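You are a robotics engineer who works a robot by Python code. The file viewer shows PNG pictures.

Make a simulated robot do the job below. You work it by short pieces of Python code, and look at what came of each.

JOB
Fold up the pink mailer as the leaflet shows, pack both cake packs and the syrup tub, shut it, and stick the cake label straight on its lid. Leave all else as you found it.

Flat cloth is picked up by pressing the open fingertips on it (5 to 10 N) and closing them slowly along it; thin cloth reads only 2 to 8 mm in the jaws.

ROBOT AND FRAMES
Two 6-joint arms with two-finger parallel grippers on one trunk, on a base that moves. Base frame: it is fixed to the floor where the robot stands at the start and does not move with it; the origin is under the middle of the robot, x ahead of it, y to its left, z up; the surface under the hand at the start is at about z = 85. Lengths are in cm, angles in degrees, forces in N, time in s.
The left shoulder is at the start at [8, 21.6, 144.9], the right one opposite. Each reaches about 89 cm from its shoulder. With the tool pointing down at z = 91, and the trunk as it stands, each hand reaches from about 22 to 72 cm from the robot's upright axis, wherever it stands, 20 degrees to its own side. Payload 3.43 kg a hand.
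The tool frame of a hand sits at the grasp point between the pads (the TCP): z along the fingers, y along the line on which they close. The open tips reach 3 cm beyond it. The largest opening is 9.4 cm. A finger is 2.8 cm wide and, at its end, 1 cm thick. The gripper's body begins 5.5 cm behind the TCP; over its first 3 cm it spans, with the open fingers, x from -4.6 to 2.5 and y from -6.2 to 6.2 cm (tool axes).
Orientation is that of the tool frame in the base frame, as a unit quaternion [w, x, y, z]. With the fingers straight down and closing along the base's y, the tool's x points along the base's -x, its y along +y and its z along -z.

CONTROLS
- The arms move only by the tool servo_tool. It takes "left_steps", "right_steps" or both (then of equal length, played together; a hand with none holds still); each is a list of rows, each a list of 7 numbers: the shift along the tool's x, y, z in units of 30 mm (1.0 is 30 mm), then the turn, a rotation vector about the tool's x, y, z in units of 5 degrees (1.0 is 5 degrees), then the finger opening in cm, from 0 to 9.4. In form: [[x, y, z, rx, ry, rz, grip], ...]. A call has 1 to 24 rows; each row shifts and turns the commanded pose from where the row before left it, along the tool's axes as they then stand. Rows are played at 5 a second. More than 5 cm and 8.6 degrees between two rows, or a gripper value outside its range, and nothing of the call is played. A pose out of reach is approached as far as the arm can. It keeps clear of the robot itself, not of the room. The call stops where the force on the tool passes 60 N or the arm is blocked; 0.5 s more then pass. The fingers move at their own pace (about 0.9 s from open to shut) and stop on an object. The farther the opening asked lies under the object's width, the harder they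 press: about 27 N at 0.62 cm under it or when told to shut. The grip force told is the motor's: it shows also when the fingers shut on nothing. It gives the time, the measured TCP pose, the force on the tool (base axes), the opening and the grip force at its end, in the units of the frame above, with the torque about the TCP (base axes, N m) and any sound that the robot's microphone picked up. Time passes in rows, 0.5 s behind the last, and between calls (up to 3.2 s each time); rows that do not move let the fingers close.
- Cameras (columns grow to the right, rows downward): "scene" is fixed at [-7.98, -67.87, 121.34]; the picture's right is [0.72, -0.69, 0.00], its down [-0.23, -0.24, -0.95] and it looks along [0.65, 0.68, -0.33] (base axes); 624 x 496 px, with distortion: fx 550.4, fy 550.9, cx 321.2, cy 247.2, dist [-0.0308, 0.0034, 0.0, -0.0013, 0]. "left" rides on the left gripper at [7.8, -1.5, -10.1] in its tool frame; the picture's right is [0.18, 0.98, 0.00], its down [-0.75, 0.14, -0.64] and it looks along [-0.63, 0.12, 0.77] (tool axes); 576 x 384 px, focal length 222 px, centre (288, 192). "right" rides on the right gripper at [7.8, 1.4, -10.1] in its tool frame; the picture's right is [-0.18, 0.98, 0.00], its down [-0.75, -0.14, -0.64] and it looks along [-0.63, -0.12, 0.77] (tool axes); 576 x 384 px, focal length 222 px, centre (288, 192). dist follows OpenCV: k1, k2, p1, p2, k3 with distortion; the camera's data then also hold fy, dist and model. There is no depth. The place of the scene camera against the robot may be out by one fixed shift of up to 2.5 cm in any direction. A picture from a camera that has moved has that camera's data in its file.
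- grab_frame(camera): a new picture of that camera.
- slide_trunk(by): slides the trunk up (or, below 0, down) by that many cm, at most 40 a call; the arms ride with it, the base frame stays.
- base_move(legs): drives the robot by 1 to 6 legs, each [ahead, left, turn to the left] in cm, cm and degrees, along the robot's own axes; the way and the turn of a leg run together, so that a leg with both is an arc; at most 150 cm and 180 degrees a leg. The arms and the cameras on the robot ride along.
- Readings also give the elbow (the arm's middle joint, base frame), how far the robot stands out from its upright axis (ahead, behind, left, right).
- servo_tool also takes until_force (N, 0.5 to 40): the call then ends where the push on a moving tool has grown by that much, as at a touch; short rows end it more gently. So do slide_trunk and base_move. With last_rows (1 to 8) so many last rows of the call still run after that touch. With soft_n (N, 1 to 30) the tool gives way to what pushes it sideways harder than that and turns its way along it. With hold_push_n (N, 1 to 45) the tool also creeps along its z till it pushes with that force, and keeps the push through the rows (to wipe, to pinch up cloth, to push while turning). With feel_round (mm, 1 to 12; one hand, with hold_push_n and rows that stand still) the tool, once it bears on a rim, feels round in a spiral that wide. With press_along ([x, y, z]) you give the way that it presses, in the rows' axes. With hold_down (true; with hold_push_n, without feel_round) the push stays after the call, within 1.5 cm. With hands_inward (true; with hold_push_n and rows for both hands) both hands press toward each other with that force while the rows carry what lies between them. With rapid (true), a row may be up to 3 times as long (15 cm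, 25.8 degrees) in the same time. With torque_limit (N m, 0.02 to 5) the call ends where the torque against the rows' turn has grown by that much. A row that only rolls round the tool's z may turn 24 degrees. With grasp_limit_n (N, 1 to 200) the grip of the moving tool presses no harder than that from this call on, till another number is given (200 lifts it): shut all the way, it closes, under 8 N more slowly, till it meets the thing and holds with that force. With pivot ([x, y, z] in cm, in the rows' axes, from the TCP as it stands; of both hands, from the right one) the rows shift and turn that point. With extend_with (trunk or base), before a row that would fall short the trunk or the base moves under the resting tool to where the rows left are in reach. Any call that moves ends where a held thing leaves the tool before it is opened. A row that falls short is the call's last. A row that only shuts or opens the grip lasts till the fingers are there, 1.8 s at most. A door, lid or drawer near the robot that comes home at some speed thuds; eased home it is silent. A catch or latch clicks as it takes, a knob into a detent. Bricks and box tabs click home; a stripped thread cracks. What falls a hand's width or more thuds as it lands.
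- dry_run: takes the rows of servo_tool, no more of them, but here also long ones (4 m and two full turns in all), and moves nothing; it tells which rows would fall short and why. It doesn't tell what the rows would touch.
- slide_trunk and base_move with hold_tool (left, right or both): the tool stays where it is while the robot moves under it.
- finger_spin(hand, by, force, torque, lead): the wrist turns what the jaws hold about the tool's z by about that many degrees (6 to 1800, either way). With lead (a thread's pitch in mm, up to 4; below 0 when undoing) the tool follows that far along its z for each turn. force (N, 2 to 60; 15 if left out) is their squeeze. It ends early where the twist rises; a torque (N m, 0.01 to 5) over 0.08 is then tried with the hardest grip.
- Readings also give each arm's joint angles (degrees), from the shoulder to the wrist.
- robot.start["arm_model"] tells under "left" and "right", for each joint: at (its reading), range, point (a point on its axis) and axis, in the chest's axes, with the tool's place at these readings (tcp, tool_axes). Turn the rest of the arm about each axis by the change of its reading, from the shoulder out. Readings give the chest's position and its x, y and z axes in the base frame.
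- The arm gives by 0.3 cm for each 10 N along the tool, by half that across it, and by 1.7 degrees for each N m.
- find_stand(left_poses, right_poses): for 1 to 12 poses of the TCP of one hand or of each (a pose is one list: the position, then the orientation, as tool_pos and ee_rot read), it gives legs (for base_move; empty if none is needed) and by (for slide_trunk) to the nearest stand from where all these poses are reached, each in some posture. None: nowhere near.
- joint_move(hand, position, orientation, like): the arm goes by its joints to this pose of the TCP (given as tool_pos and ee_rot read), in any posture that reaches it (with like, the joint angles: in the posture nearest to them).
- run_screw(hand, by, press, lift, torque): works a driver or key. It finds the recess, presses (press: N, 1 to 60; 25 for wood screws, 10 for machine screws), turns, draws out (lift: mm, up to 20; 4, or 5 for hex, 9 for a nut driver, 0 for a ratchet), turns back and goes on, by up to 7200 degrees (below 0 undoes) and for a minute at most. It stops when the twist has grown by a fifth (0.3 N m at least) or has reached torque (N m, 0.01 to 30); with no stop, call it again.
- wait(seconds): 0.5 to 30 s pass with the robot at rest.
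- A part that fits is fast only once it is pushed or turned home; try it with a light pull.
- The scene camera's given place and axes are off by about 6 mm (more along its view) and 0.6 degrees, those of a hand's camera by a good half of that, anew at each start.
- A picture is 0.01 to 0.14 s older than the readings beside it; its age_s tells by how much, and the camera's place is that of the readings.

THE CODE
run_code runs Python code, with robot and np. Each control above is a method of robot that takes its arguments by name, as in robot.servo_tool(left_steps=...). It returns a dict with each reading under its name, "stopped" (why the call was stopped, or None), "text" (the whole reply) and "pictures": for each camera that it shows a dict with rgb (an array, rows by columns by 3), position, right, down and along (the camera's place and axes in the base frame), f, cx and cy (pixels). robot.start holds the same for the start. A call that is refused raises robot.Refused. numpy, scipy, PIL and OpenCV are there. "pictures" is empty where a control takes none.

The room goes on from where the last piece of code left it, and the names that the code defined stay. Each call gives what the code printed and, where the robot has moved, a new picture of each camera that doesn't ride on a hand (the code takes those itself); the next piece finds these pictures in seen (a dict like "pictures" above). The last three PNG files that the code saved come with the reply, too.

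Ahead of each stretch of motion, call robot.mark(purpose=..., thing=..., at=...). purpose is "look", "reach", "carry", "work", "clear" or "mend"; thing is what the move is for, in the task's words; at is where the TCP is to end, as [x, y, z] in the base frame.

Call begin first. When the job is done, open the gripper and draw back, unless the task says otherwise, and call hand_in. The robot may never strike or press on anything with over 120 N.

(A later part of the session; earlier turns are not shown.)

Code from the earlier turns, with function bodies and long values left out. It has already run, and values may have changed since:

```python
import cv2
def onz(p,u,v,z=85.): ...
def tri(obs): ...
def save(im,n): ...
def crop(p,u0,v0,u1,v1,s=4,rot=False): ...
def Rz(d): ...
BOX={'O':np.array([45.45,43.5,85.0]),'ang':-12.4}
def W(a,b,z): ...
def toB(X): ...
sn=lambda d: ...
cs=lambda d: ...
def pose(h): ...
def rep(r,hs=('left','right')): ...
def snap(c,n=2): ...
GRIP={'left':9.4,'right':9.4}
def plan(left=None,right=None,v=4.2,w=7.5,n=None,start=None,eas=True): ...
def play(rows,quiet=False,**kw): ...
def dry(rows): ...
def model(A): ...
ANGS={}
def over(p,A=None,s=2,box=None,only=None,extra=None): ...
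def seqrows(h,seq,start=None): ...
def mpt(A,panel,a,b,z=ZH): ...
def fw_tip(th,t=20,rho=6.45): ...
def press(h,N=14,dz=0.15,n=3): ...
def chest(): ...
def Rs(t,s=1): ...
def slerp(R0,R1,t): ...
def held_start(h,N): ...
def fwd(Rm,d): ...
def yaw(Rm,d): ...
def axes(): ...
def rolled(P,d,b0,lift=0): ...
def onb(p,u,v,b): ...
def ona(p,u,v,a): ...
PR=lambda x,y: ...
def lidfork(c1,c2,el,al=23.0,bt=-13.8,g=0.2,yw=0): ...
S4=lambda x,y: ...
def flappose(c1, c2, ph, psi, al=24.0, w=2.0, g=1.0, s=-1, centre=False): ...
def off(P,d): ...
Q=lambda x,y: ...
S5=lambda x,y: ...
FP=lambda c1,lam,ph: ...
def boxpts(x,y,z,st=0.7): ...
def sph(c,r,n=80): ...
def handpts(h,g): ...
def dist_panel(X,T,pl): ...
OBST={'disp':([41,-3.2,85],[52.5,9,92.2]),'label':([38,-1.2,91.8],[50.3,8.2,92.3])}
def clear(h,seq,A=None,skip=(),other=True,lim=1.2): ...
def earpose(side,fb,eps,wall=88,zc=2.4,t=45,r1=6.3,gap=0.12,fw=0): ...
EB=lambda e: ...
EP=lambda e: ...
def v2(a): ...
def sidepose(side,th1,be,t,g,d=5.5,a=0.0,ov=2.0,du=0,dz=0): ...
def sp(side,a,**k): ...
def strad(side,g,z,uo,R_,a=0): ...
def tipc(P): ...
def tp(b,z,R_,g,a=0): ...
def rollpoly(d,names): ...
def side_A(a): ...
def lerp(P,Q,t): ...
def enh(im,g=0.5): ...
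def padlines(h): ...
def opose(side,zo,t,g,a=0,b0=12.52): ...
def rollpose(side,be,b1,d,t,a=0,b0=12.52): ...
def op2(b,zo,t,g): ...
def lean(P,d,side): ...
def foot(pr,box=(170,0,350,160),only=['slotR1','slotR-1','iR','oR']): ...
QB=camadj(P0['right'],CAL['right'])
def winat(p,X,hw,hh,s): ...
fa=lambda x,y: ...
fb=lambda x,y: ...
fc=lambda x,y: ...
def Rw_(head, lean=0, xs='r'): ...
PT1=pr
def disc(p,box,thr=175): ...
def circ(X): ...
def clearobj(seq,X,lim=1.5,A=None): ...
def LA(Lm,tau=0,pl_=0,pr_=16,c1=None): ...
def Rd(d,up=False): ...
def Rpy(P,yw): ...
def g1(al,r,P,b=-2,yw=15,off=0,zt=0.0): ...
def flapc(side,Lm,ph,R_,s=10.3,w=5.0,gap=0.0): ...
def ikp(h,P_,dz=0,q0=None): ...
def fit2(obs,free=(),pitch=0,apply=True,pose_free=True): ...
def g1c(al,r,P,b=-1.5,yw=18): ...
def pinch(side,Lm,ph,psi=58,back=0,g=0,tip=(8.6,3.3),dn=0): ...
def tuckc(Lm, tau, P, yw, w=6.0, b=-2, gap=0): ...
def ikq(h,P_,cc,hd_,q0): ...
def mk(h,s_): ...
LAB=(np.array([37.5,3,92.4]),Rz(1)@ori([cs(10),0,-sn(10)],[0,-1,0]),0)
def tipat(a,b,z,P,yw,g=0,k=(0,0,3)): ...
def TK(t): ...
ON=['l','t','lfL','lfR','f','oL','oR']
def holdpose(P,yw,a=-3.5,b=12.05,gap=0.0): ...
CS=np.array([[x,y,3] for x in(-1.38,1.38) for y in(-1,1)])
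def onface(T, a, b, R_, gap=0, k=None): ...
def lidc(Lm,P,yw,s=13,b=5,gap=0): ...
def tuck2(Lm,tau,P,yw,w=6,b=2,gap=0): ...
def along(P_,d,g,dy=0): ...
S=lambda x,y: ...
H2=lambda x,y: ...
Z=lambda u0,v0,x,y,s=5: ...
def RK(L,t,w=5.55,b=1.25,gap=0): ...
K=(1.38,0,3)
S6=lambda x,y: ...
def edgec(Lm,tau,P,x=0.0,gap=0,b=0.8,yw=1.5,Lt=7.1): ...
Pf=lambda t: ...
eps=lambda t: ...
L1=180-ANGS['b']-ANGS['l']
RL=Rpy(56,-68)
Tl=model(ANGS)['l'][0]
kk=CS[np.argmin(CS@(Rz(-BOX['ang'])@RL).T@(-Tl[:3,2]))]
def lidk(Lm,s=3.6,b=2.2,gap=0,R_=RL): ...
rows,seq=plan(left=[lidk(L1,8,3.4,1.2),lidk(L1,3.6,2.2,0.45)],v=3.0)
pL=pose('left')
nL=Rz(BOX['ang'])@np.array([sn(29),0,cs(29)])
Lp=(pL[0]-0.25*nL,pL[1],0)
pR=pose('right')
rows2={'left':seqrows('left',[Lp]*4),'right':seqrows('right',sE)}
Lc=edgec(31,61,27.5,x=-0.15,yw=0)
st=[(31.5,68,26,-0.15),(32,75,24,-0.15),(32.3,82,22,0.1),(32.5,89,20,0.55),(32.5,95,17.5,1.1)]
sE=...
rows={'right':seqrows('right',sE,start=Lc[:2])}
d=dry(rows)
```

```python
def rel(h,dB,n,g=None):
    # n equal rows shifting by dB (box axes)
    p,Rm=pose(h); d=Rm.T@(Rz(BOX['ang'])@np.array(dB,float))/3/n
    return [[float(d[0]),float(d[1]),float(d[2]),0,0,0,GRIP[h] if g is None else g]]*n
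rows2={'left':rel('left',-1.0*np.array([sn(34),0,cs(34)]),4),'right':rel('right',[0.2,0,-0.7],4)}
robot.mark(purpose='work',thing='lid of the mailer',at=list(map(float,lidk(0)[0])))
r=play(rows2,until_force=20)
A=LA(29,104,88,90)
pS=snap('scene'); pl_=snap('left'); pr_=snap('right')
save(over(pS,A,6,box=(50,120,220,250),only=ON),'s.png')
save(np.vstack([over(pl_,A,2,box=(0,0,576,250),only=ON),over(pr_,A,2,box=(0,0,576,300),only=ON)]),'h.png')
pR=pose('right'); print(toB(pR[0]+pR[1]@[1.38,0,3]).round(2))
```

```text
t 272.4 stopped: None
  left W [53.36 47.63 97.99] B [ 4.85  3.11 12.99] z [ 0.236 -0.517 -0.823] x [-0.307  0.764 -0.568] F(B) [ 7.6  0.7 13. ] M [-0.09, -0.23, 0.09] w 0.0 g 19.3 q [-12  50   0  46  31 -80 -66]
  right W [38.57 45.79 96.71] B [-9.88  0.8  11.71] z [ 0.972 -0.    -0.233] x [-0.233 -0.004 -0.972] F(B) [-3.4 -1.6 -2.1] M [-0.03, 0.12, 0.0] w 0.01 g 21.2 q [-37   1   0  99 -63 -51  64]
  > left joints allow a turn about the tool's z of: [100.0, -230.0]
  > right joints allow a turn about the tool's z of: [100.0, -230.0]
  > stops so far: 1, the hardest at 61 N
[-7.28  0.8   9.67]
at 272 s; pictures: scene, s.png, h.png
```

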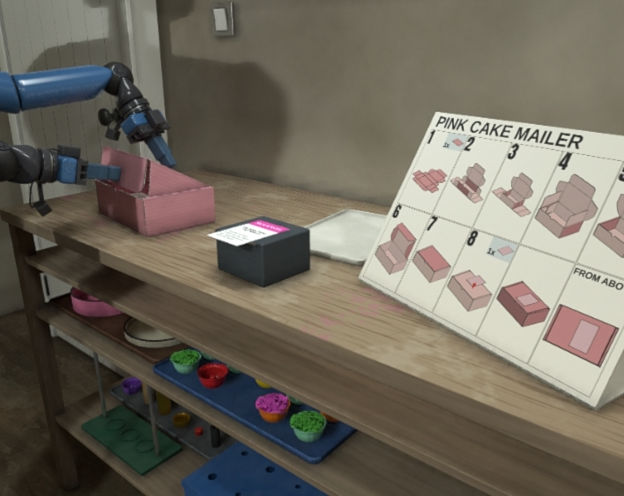

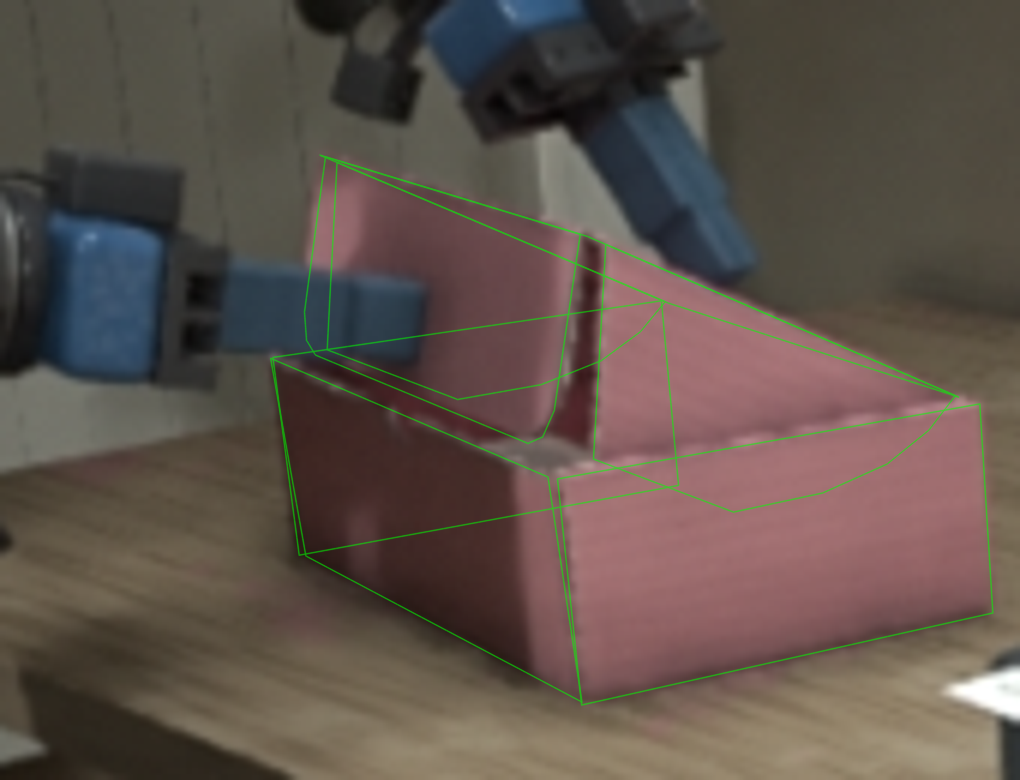

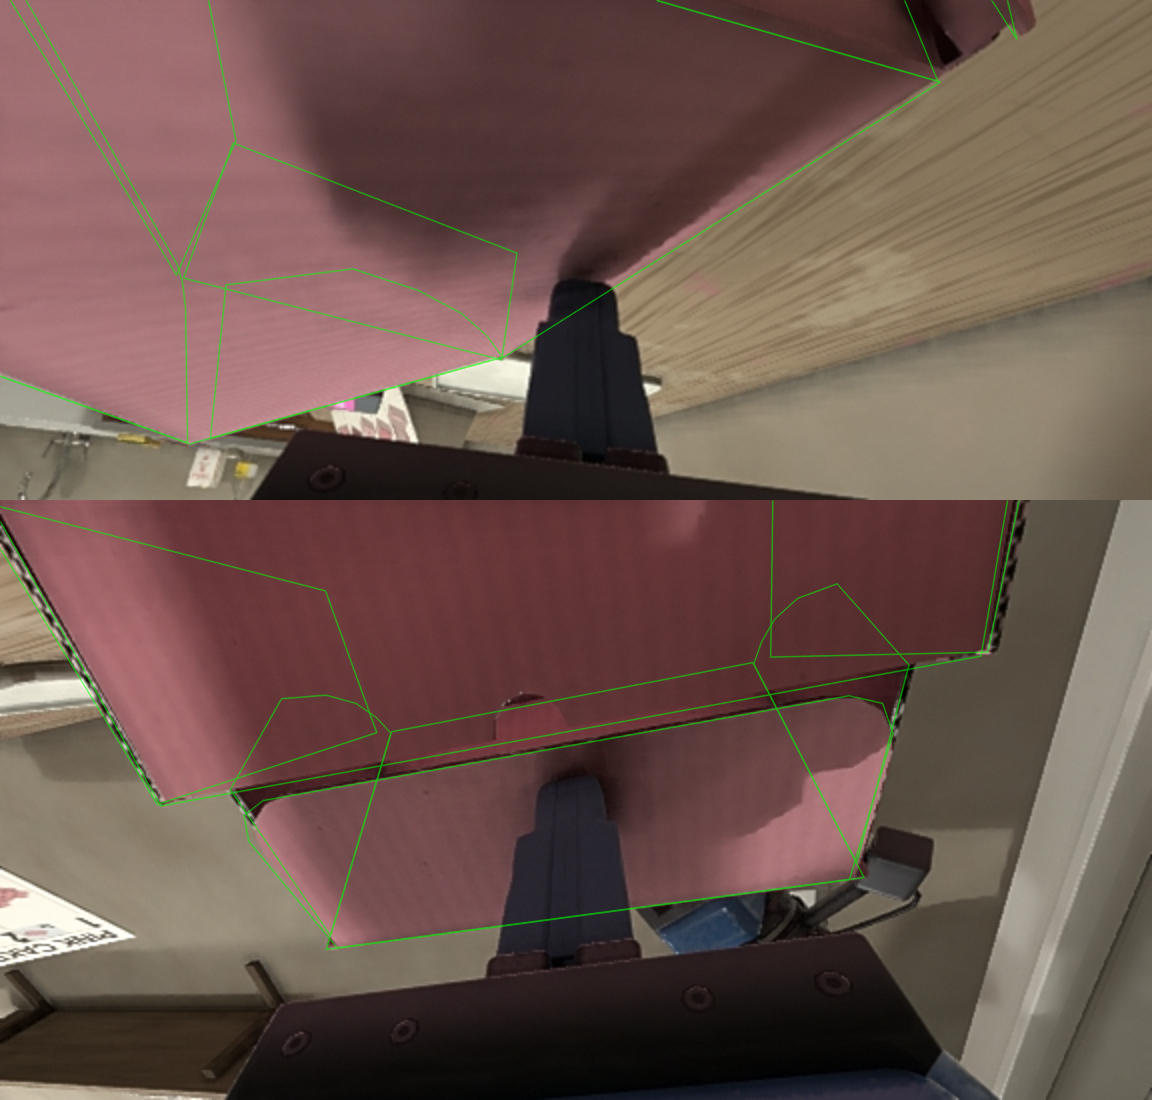

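```python
rows2={'left':rel('left',-0.6*np.array([sn(26),0,cs(26)]),3),'right':[list(x) for x in rel('right',[0.12,0,-0.5],3)]}
r=play(rows2,until_force=14)
A=LA(22,101,88,90)
pS=snap('scene'); pl_=snap('left'); pr_=snap('right')
save(over(pS,A,6,box=(50,120,220,250),only=ON),'s.png')
save(np.vstack([enh(crop(pr_,0,0,576,300,2)),over(pr_,A,2,box=(0,0,576,300),only=ON)]),'h.png')
pR=pose('right'); print(toB(pR[0]+pR[1]@[1.38,0,3]).round(2))
```

```text
t 273.3 stopped: None
  left W [53.29 47.66 97.76] B [ 4.78  3.13 12.76] z [ 0.243 -0.522 -0.818] x [-0.301  0.761 -0.575] F(B) [11.6  0.8 21. ] M [-0.18, -0.3, 0.11] w 0.0 g 19.8 q [-12  49   0  47  31 -80 -66]
  right W [38.68 45.75 96.2 ] B [-9.77  0.77 11.2 ] z [ 0.972  0.004 -0.233] x [-0.233 -0.003 -0.972] F(B) [-6.3  0.5 -3.5] M [0.01, 0.07, 0.0] w 0.01 g 21.1 q [-37   1   0  98 -64 -50  65]
  > left joints allow a turn about the tool's z of: [100.0, -230.0]
  > right joints allow a turn about the tool's z of: [100.0, -230.0]
  > stops so far: 1, the hardest at 61 N
[-7.17  0.78  9.16]
at 273 s; pictures: scene, s.png, h.png
```

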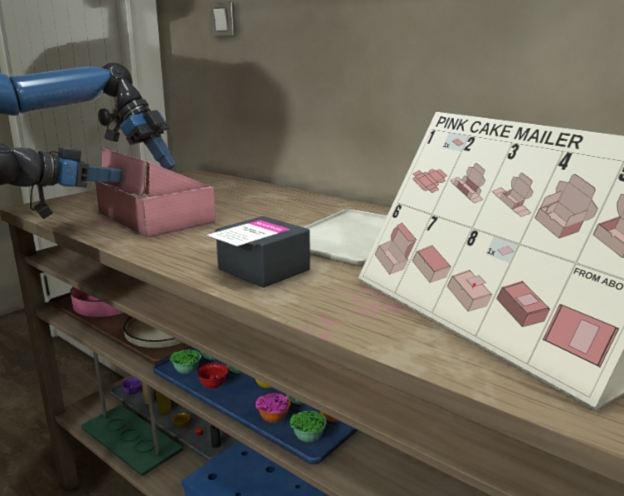

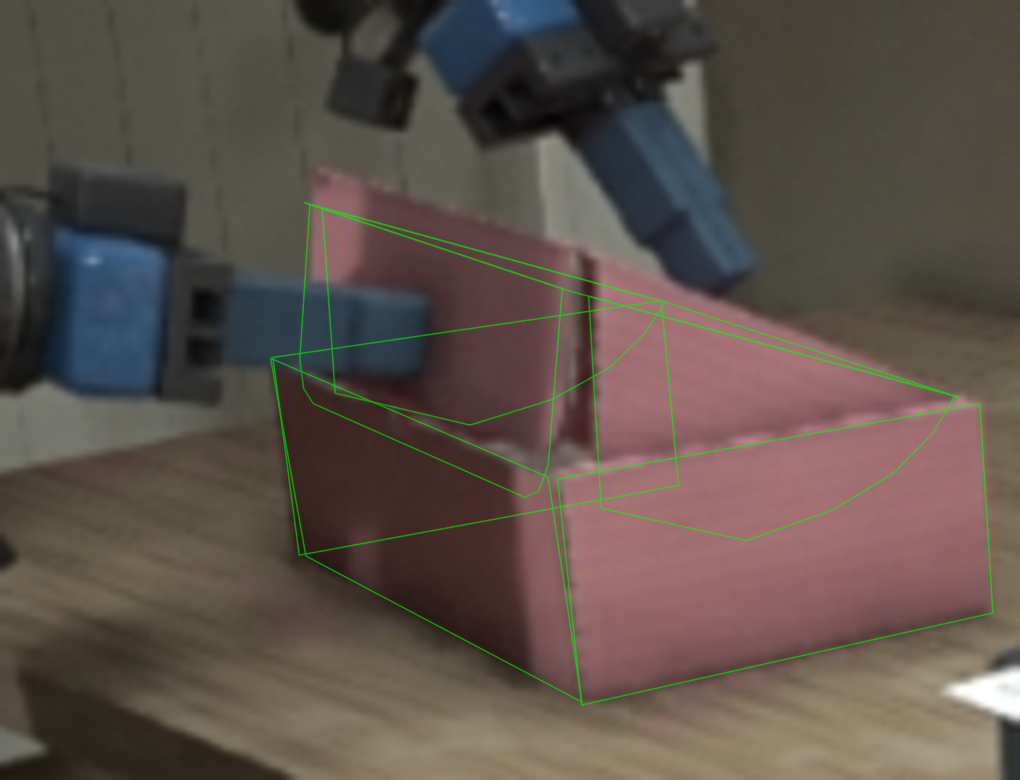

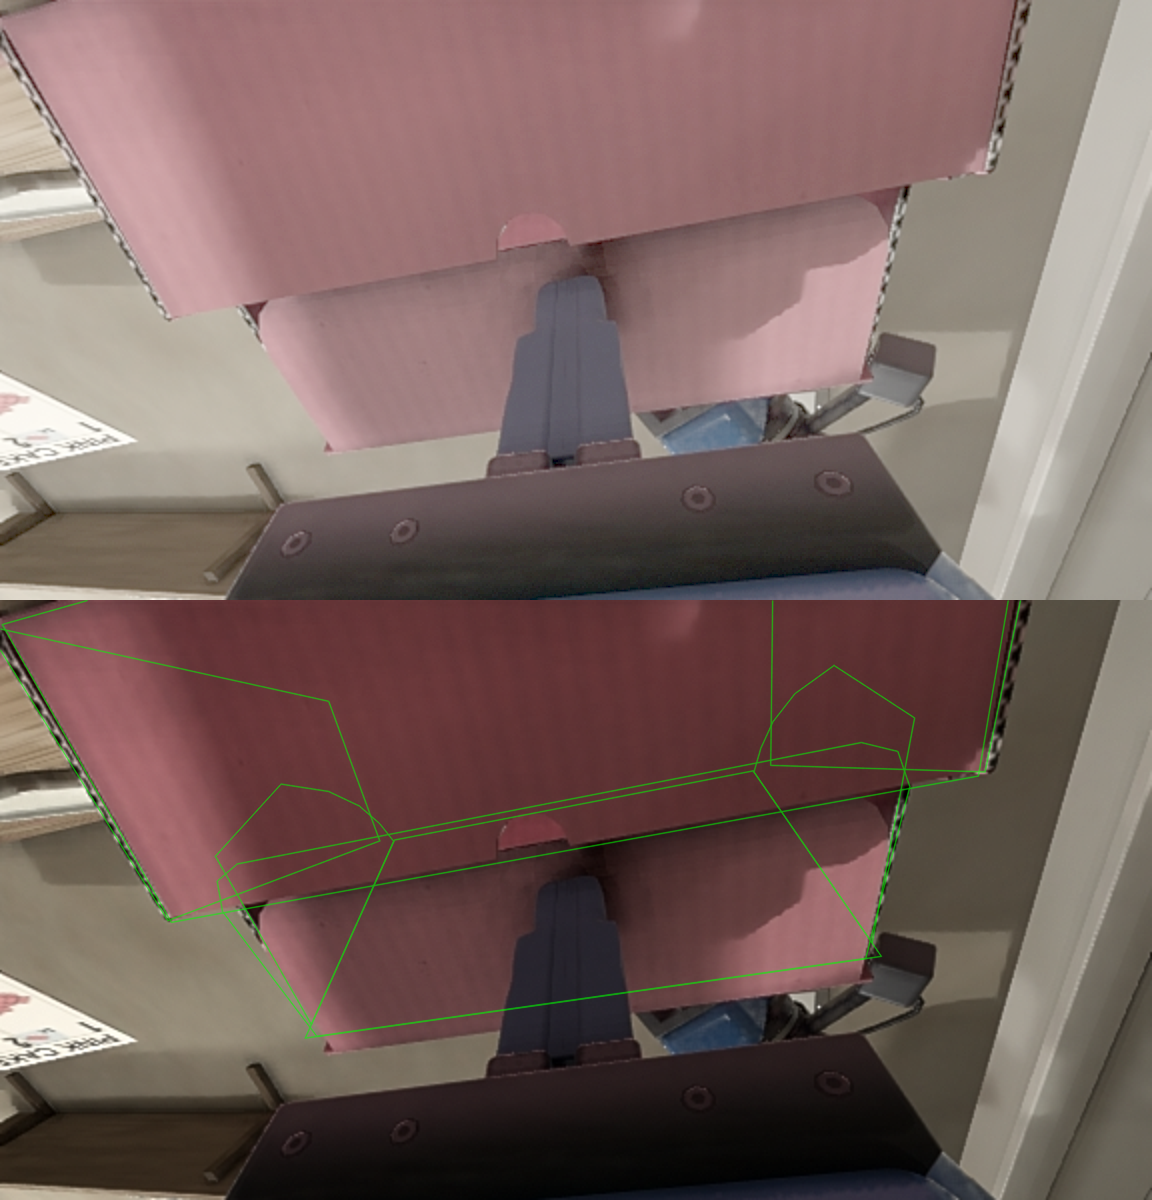

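```python
pR=pose('right'); e0=toB(pR[0]+pR[1]@[1.38,0,3])
sq=[tipat(e0[0]+0.0,e0[1],e0[2]-0.3,10.5,0,0,K),tipat(e0[0]-0.02,e0[1],e0[2]-0.6,7.5,0,0,K)]
rows={'right':seqrows('right',sq)}; d=dry(rows)
clear('right',sq,A=LA(24,102,90,90),lim=1.5,skip=[('fing','t')])
r=play(rows,until_force=14); rep(r,['left'])
A=LA(23,101,88,90)
pS=snap('scene'); pl_=snap('left'); pr_=snap('right')
save(over(pS,A,6,box=(50,120,220,250),only=ON),'s.png')
save(np.vstack([enh(crop(pr_,0,0,576,300,2)),over(pr_,A,2,box=(0,0,576,300),only=ON)]),'h.png')
pR=pose('right'); print(toB(pR[0]+pR[1]@[1.38,0,3]).round(2))
```

```text
DRY 2 every row is in reach
CLEAR right {('fing', 'f'): (0.68, 1), ('cam', 'table'): (1.2, 1)}
t 274.2 stopped: None
  left W [53.28 47.47 97.66] B [ 4.77  2.94 12.66] z [ 0.243 -0.519 -0.82 ] x [-0.303  0.762 -0.572] F(B) [10.3  0.2 18.3] M [-0.17, -0.28, 0.09] w 0.0 g 19.8 q [-12  49   0  47  31 -80 -66]
  right W [38.44 45.71 95.15] B [-10.     0.72  10.15] z [ 0.991 -0.003 -0.131] x [-0.131  0.001 -0.991] F(B) [-5.6  1.  -2. ] M [0.0, -0.01, 0.05] w 0.01 g 21.1 q [-37   1   0  93 -76 -47  78]
  > right joints allow a turn about the tool's z of: [90.0, -250.0]
  > stops so far: 1, the hardest at 61 N
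t 274.2 stopped: None
  left W [53.28 47.47 97.66] B [ 4.77  2.94 12.66] z [ 0.243 -0.519 -0.82 ] x [-0.303  0.762 -0.572] F(B) [10.3  0.2 18.3] M [-0.17, -0.28, 0.09] w 0.0 g 19.8 q [-12  49   0  47  31 -80 -66]
  > right joints allow a turn about the tool's z of: [90.0, -250.0]
  > stops so far: 1, the hardest at 61 N
[-7.21  0.71  8.39]
at 274 s; pictures: scene, s.png, h.png
```

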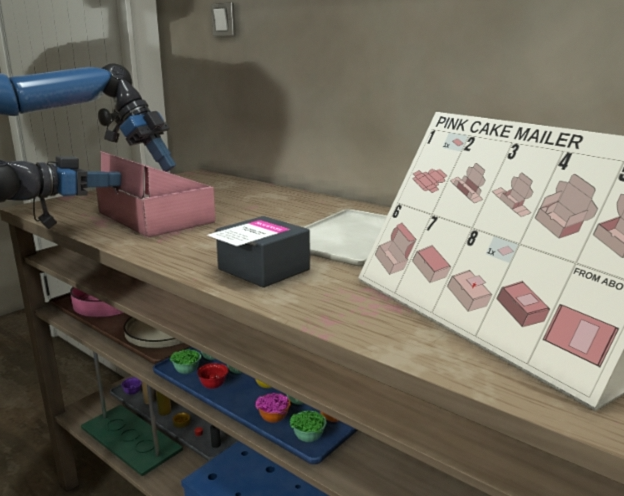

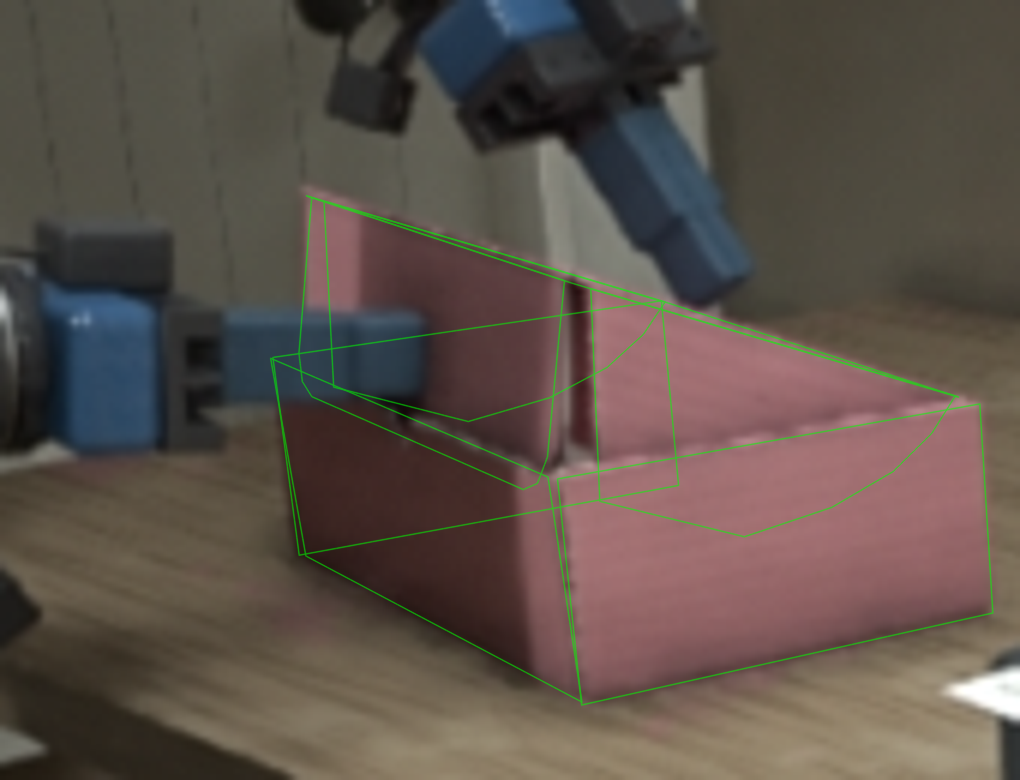

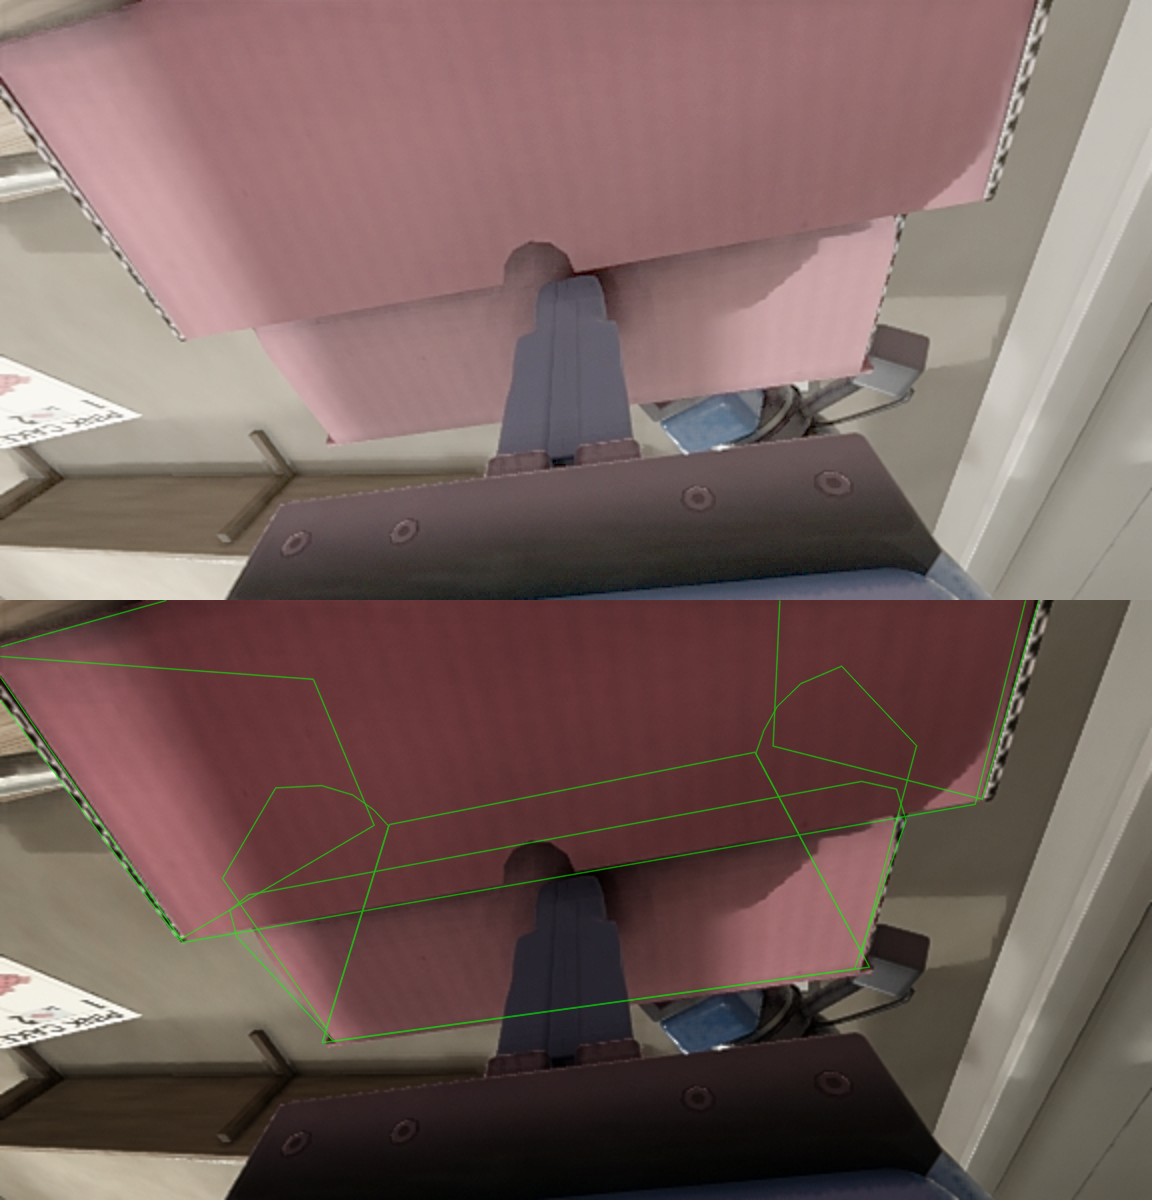

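```python
pR=pose('right'); e0=toB(pR[0]+pR[1]@[1.38,0,3])
sq=[tipat(e0[0]-x,e0[1]-y,e0[2]+z,P,0,0,K) for x,y,z,P in ((0.6,0,0,7.5),(1.5,0.1,0.2,7.5),(2.4,0.4,0.6,8),(3.1,0.9,1.1,8.5),(3.5,1.4,1.5,9),(3.6,1.6,1.6,9))]
rl=rel('left',[0,0,0],1)+rel('left',[-0.3,0,-1.45],5)
rows2={'left':rl,'right':seqrows('right',sq)}; d=dry(rows2)
robot.mark(purpose='work',thing='lid of the mailer',at=list(map(float,lidk(0)[0])))
r=play(rows2,until_force=16)
A=LA(0,90,90,90)
pS=snap('scene'); pl_=snap('left'); pr_=snap('right')
save(over(pS,A,6,box=(50,120,220,250),only=['l','f','oL','oR']),'s.png')
save(np.vstack([enh(crop(pl_,0,0,576,300,2)),enh(crop(pr_,0,0,576,300,2))]),'h.png')
pL=pose('left'); print([toB(pL[0]+pL[1]@k).round(2) for k in CS])
```

```text
DRY 6 every row is in reach
t 277.6 stopped: None
  left W [52.71 47.57 96.32] B [ 4.2   3.03 11.32] z [ 0.237 -0.518 -0.822] x [-0.304  0.764 -0.569] F(B) [ 3.1  1.7 18.8] M [-0.05, -0.16, 0.05] w 0.0 g 19.9 q [-12  48   0  46  31 -78 -66]
  right W [35.17 44.32 97.04] B [-13.23  -0.77  12.04] z [ 0.989 -0.001 -0.147] x [-0.147  0.002 -0.989] F(B) [ 0.6 -0.1  0. ] M [0.04, -0.01, 0.0] w 0.01 g 21.1 q [-39  -4   0 103 -72 -51  72]
  > left joints allow a turn about the tool's z of: [100.0, -230.0]
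  > right joints allow a turn about the tool's z of: [100.0, -240.0]
  > stops so far: 1, the hardest at 61 N
[array([4.41, 0.03, 9.62]), array([6.25, 0.8 , 9.66]), array([3.57, 2.14, 8.05]), array([5.42, 2.91, 8.09])]
at 278 s; pictures: scene, s.png, h.png
```

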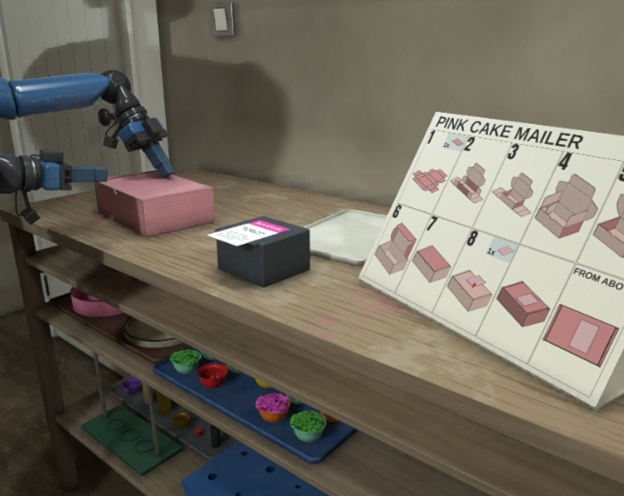

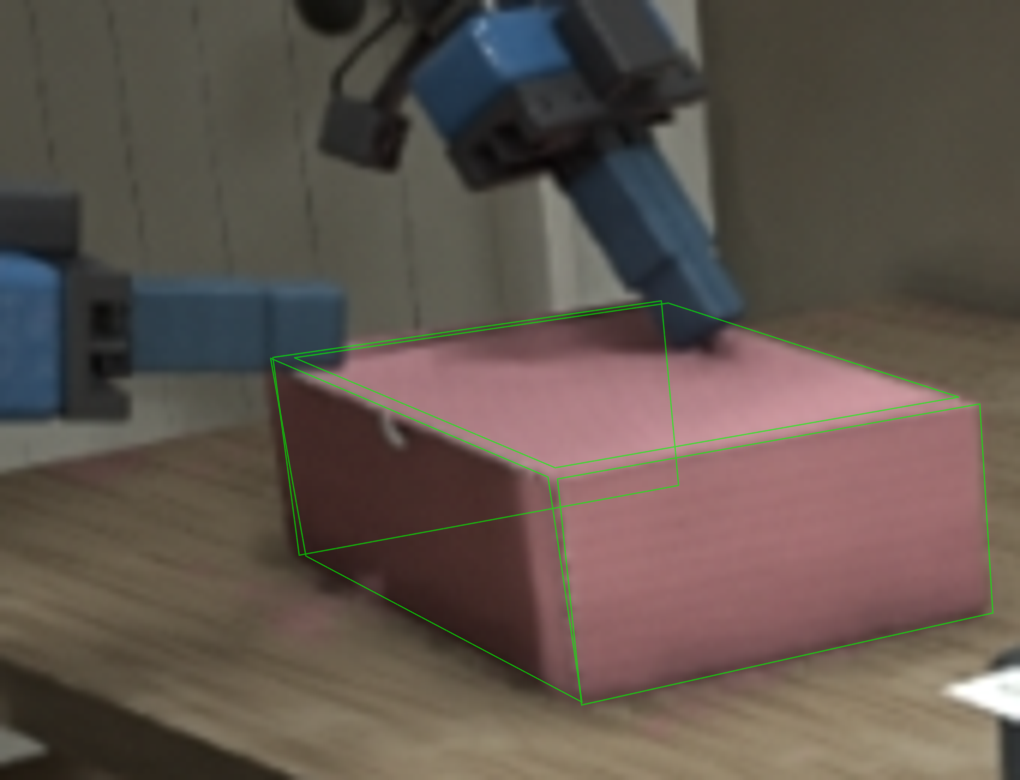

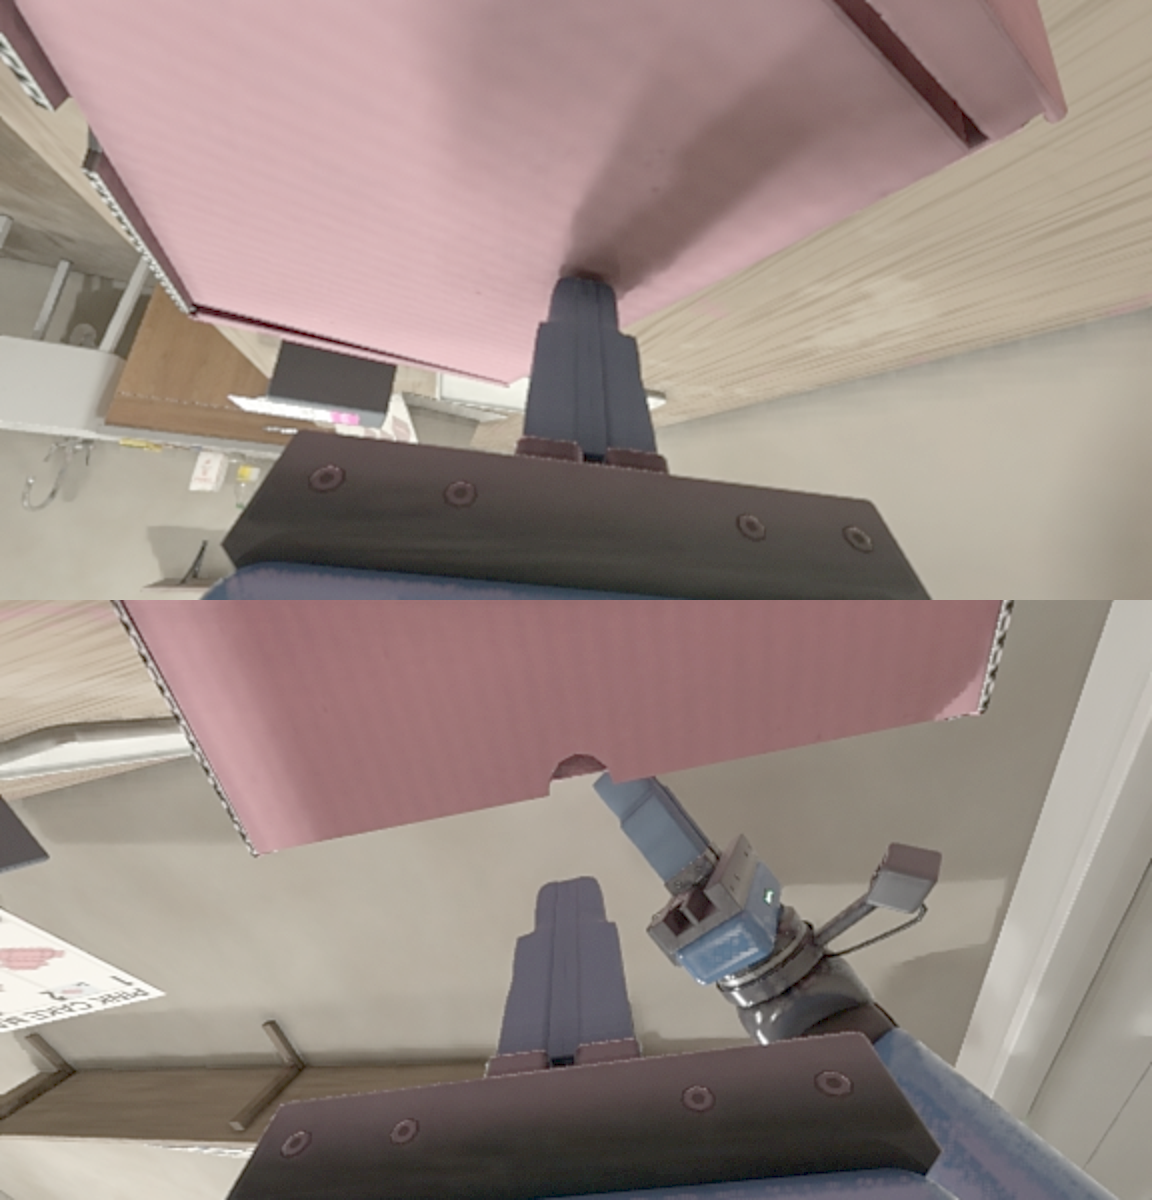

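```python
pS8=snap('scene',8)
save(crop(pS8,440,250,624,390,6),'s.png')
save(np.vstack([crop(QB,0,0,576,384,2),crop(PT1,0,0,576,384,2)]),'h.png')
```

```text
at 278 s; pictures: s.png, h.png
```

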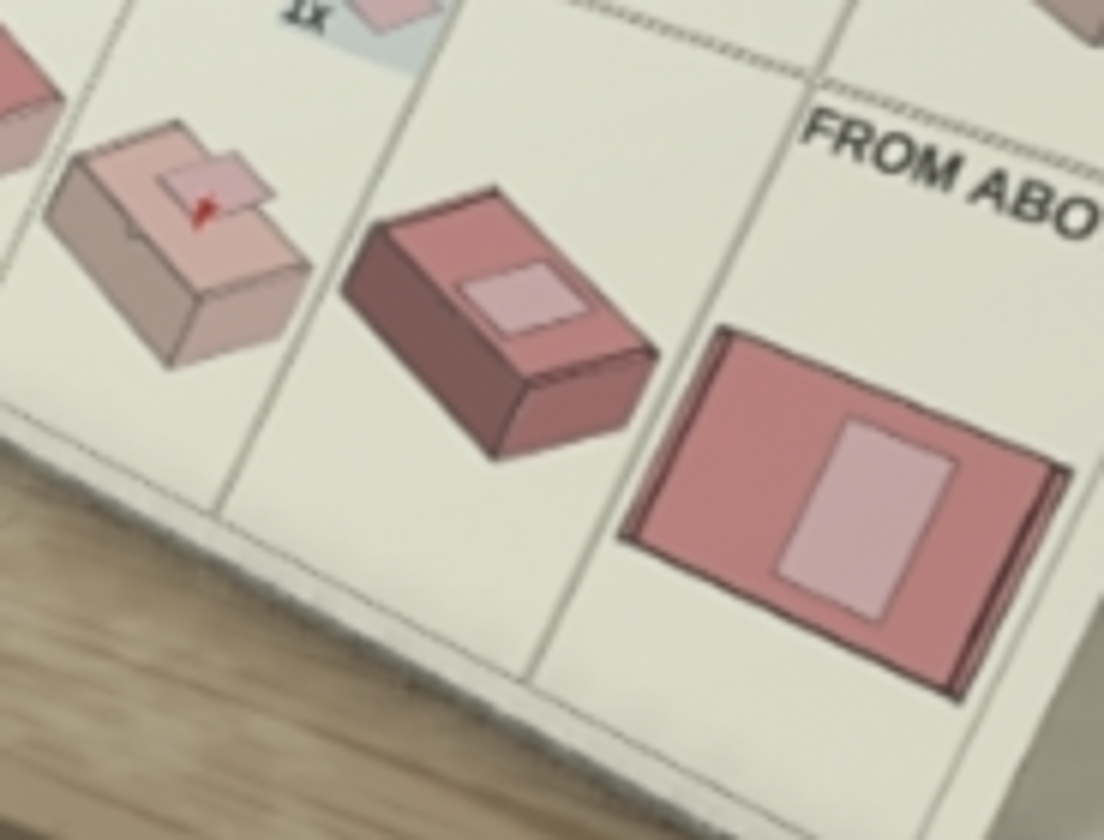

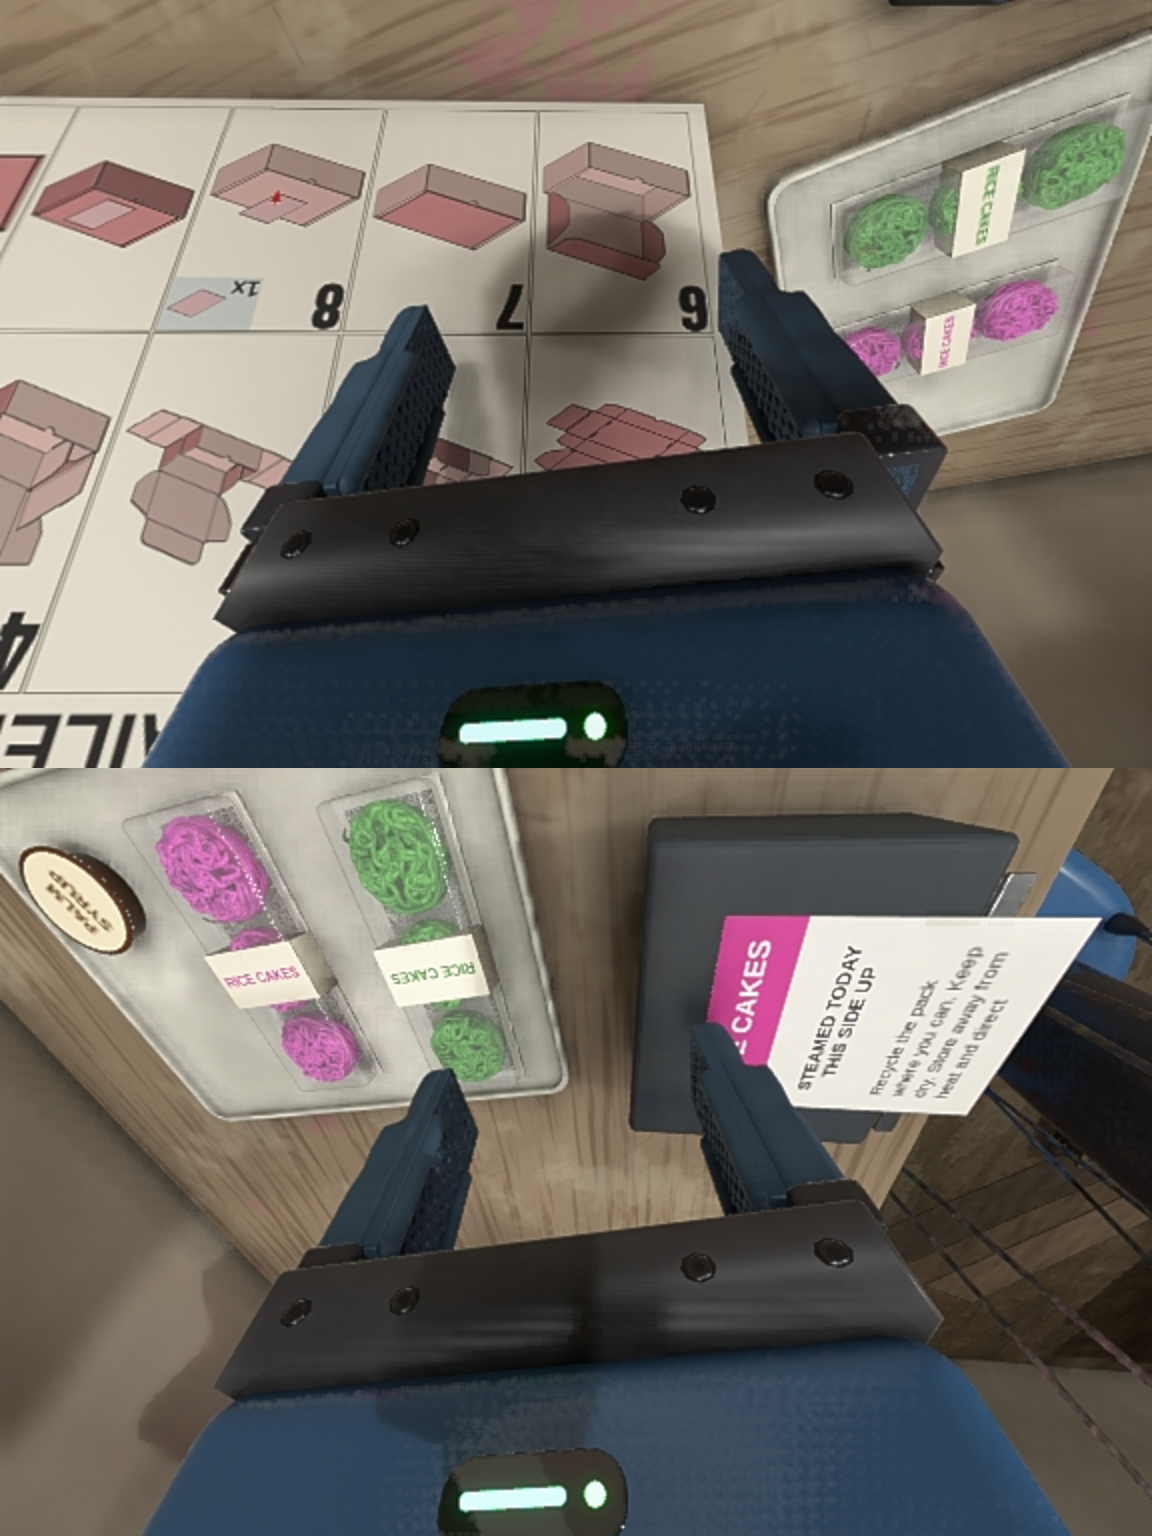

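```python
f6=lambda x,y:(440+x/6,250+y/6)
src=np.float32([f6(721,324),f6(1073,469),f6(962,702),f6(618,537)])
dst=np.float32([(-12.5,8.05),(12.5,8.05),(12.5,-8.05),(-12.5,-8.05)])
Hm=cv2.getPerspectiveTransform(src,dst)
lab=cv2.perspectiveTransform(np.float32([[f6(848,416),f6(957,461),f6(880,624),f6(775,572)]]),Hm)[0]; print(lab.round(2),lab.mean(0))
sc=30; Hs=np.array([[sc,0,15*sc],[0,-sc,10*sc],[0,0,1]])@Hm@np.array([[1,0,0.5],[0,1,0.5],[0,0,1]])
im=cv2.warpPerspective(pS8['rgb'],Hs,(30*sc,20*sc),flags=cv2.INTER_CUBIC)
save(im,'s.png')
save(enh(crop(pS8,195,205,325,295,8)),'h.png')
save(np.hstack([enh(crop(PT1,440,30,576,200,5))]),'g.png')
print(OBST)
try: print(toB(LAB[0]),LAB[0],LAB[1].round(2))
except Exception as e: print(e)
```

```text
[[-1.82  5.63]
 [ 5.82  5.69]
 [ 5.88 -5.83]
 [-1.7  -5.67]] [ 2.0454566  -0.04632509]
{'disp': ([41, -3.2, 85], [52.5, 9, 92.2]), 'label': ([38, -1.2, 91.8], [50.3, 8.2, 92.3])}
[ -9.6057548 -41.9983454   7.4      ] [37.5  3.  92.4] [[ 0.02 -0.17  0.98]
 [-1.   -0.    0.02]
 [ 0.   -0.98 -0.17]]
at 278 s; pictures: s.png, h.png, g.png
```

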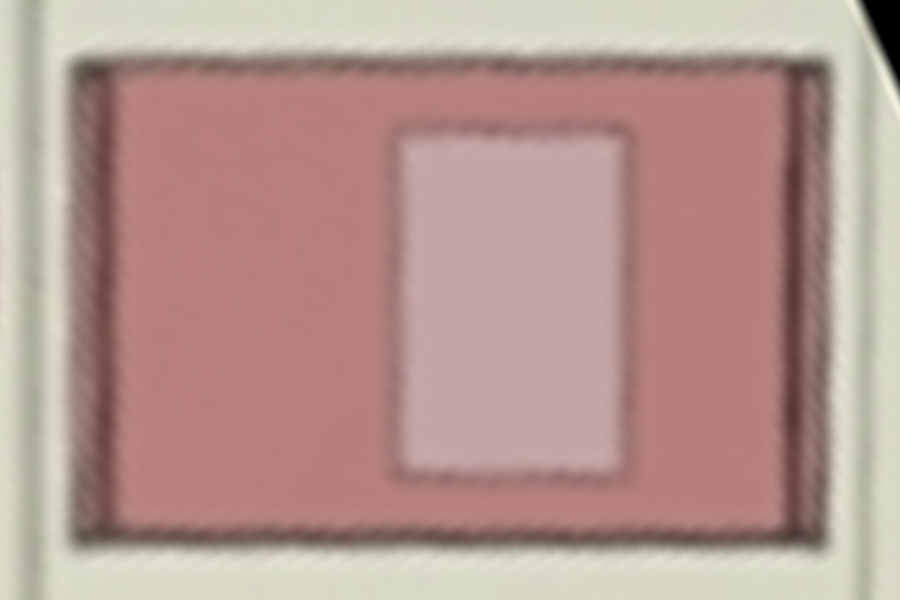

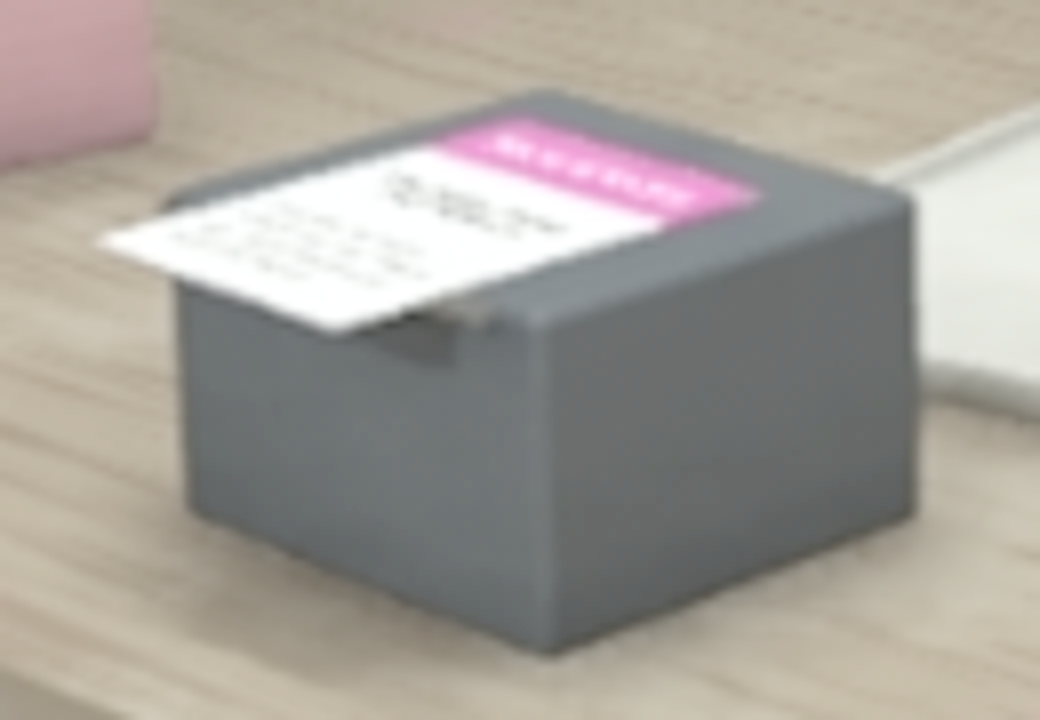

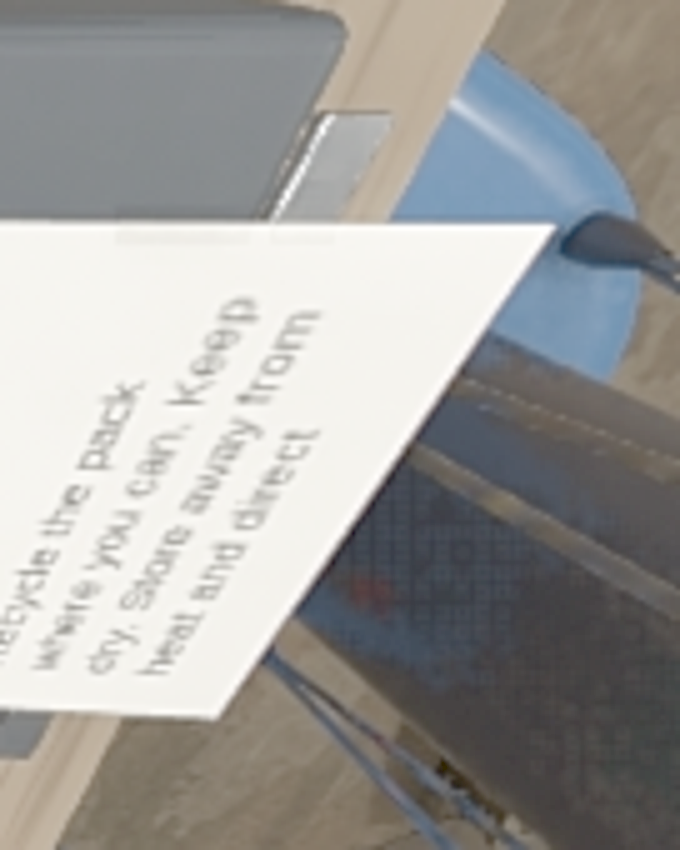

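```python
S8=lambda x,y:(195+x/8-0.44,205+y/8-0.44)
G5=lambda x,y:(440+x/5-0.4,30+y/5-0.4)
pts={'nearA':G5(557,226),'nearB':G5(218,720),'farA':H2(726,916-768),'lipA':G5(392,113),'lipA0':G5(322,114),'bodyA':G5(345,25)}
sc_={'nearL':S8(95,241),'nearR':S8(335,335),'farR':S8(767,195),'farL':S8(527,116)}
print(PT1['position'])
for k,v in pts.items(): print(k,onz(PT1,*v,92.1).round(2))
for k,v in sc_.items(): print(k,onz(pS8,*v,92.1).round(2))
for a_,b_ in (('nearA','nearL'),('nearB','nearR'),('farA','farL'),('nearA','nearR'),('nearB','nearL'),('farA','farR')):
    X,e=tri([(PT1,*pts[a_]),(pS8,*sc_[b_])]); print(a_,b_,X.round(2),np.round(e,2))
save(enh(crop(pl_,100,155,220,225,9)),'h.png')
```

```text
[ 52.30283513  -4.84450234 109.65498027]
nearA [37.51 -1.62 92.1 ]
nearB [37.04  6.17 92.1 ]
farA [49.16 -0.93 92.1 ]
lipA [40.23 -2.71 92.1 ]
lipA0 [41.   -2.66 92.1 ]
bodyA [41.31 -3.55 92.1 ]
nearL [38.34  7.31 92.1 ]
nearR [38.51 -0.86 92.1 ]
farR [50.46  0.19 92.1 ]
farL [50.39  8.35 92.1 ]
nearA nearL [35.86 -0.22 93.08] [2.32 2.32]
nearB nearR [39.71  3.57 92.45] [2.33 2.33]
farA farL [47.5   0.52 93.7 ] [2.56 2.56]
nearA nearR [37.88 -1.72 92.49] [0.03 0.03]
nearB nearL [37.47  5.86 92.62] [0.02 0.02]
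farA farR [49.3  -1.1  92.66] [0.05 0.05]
at 278 s; pictures: h.png
```

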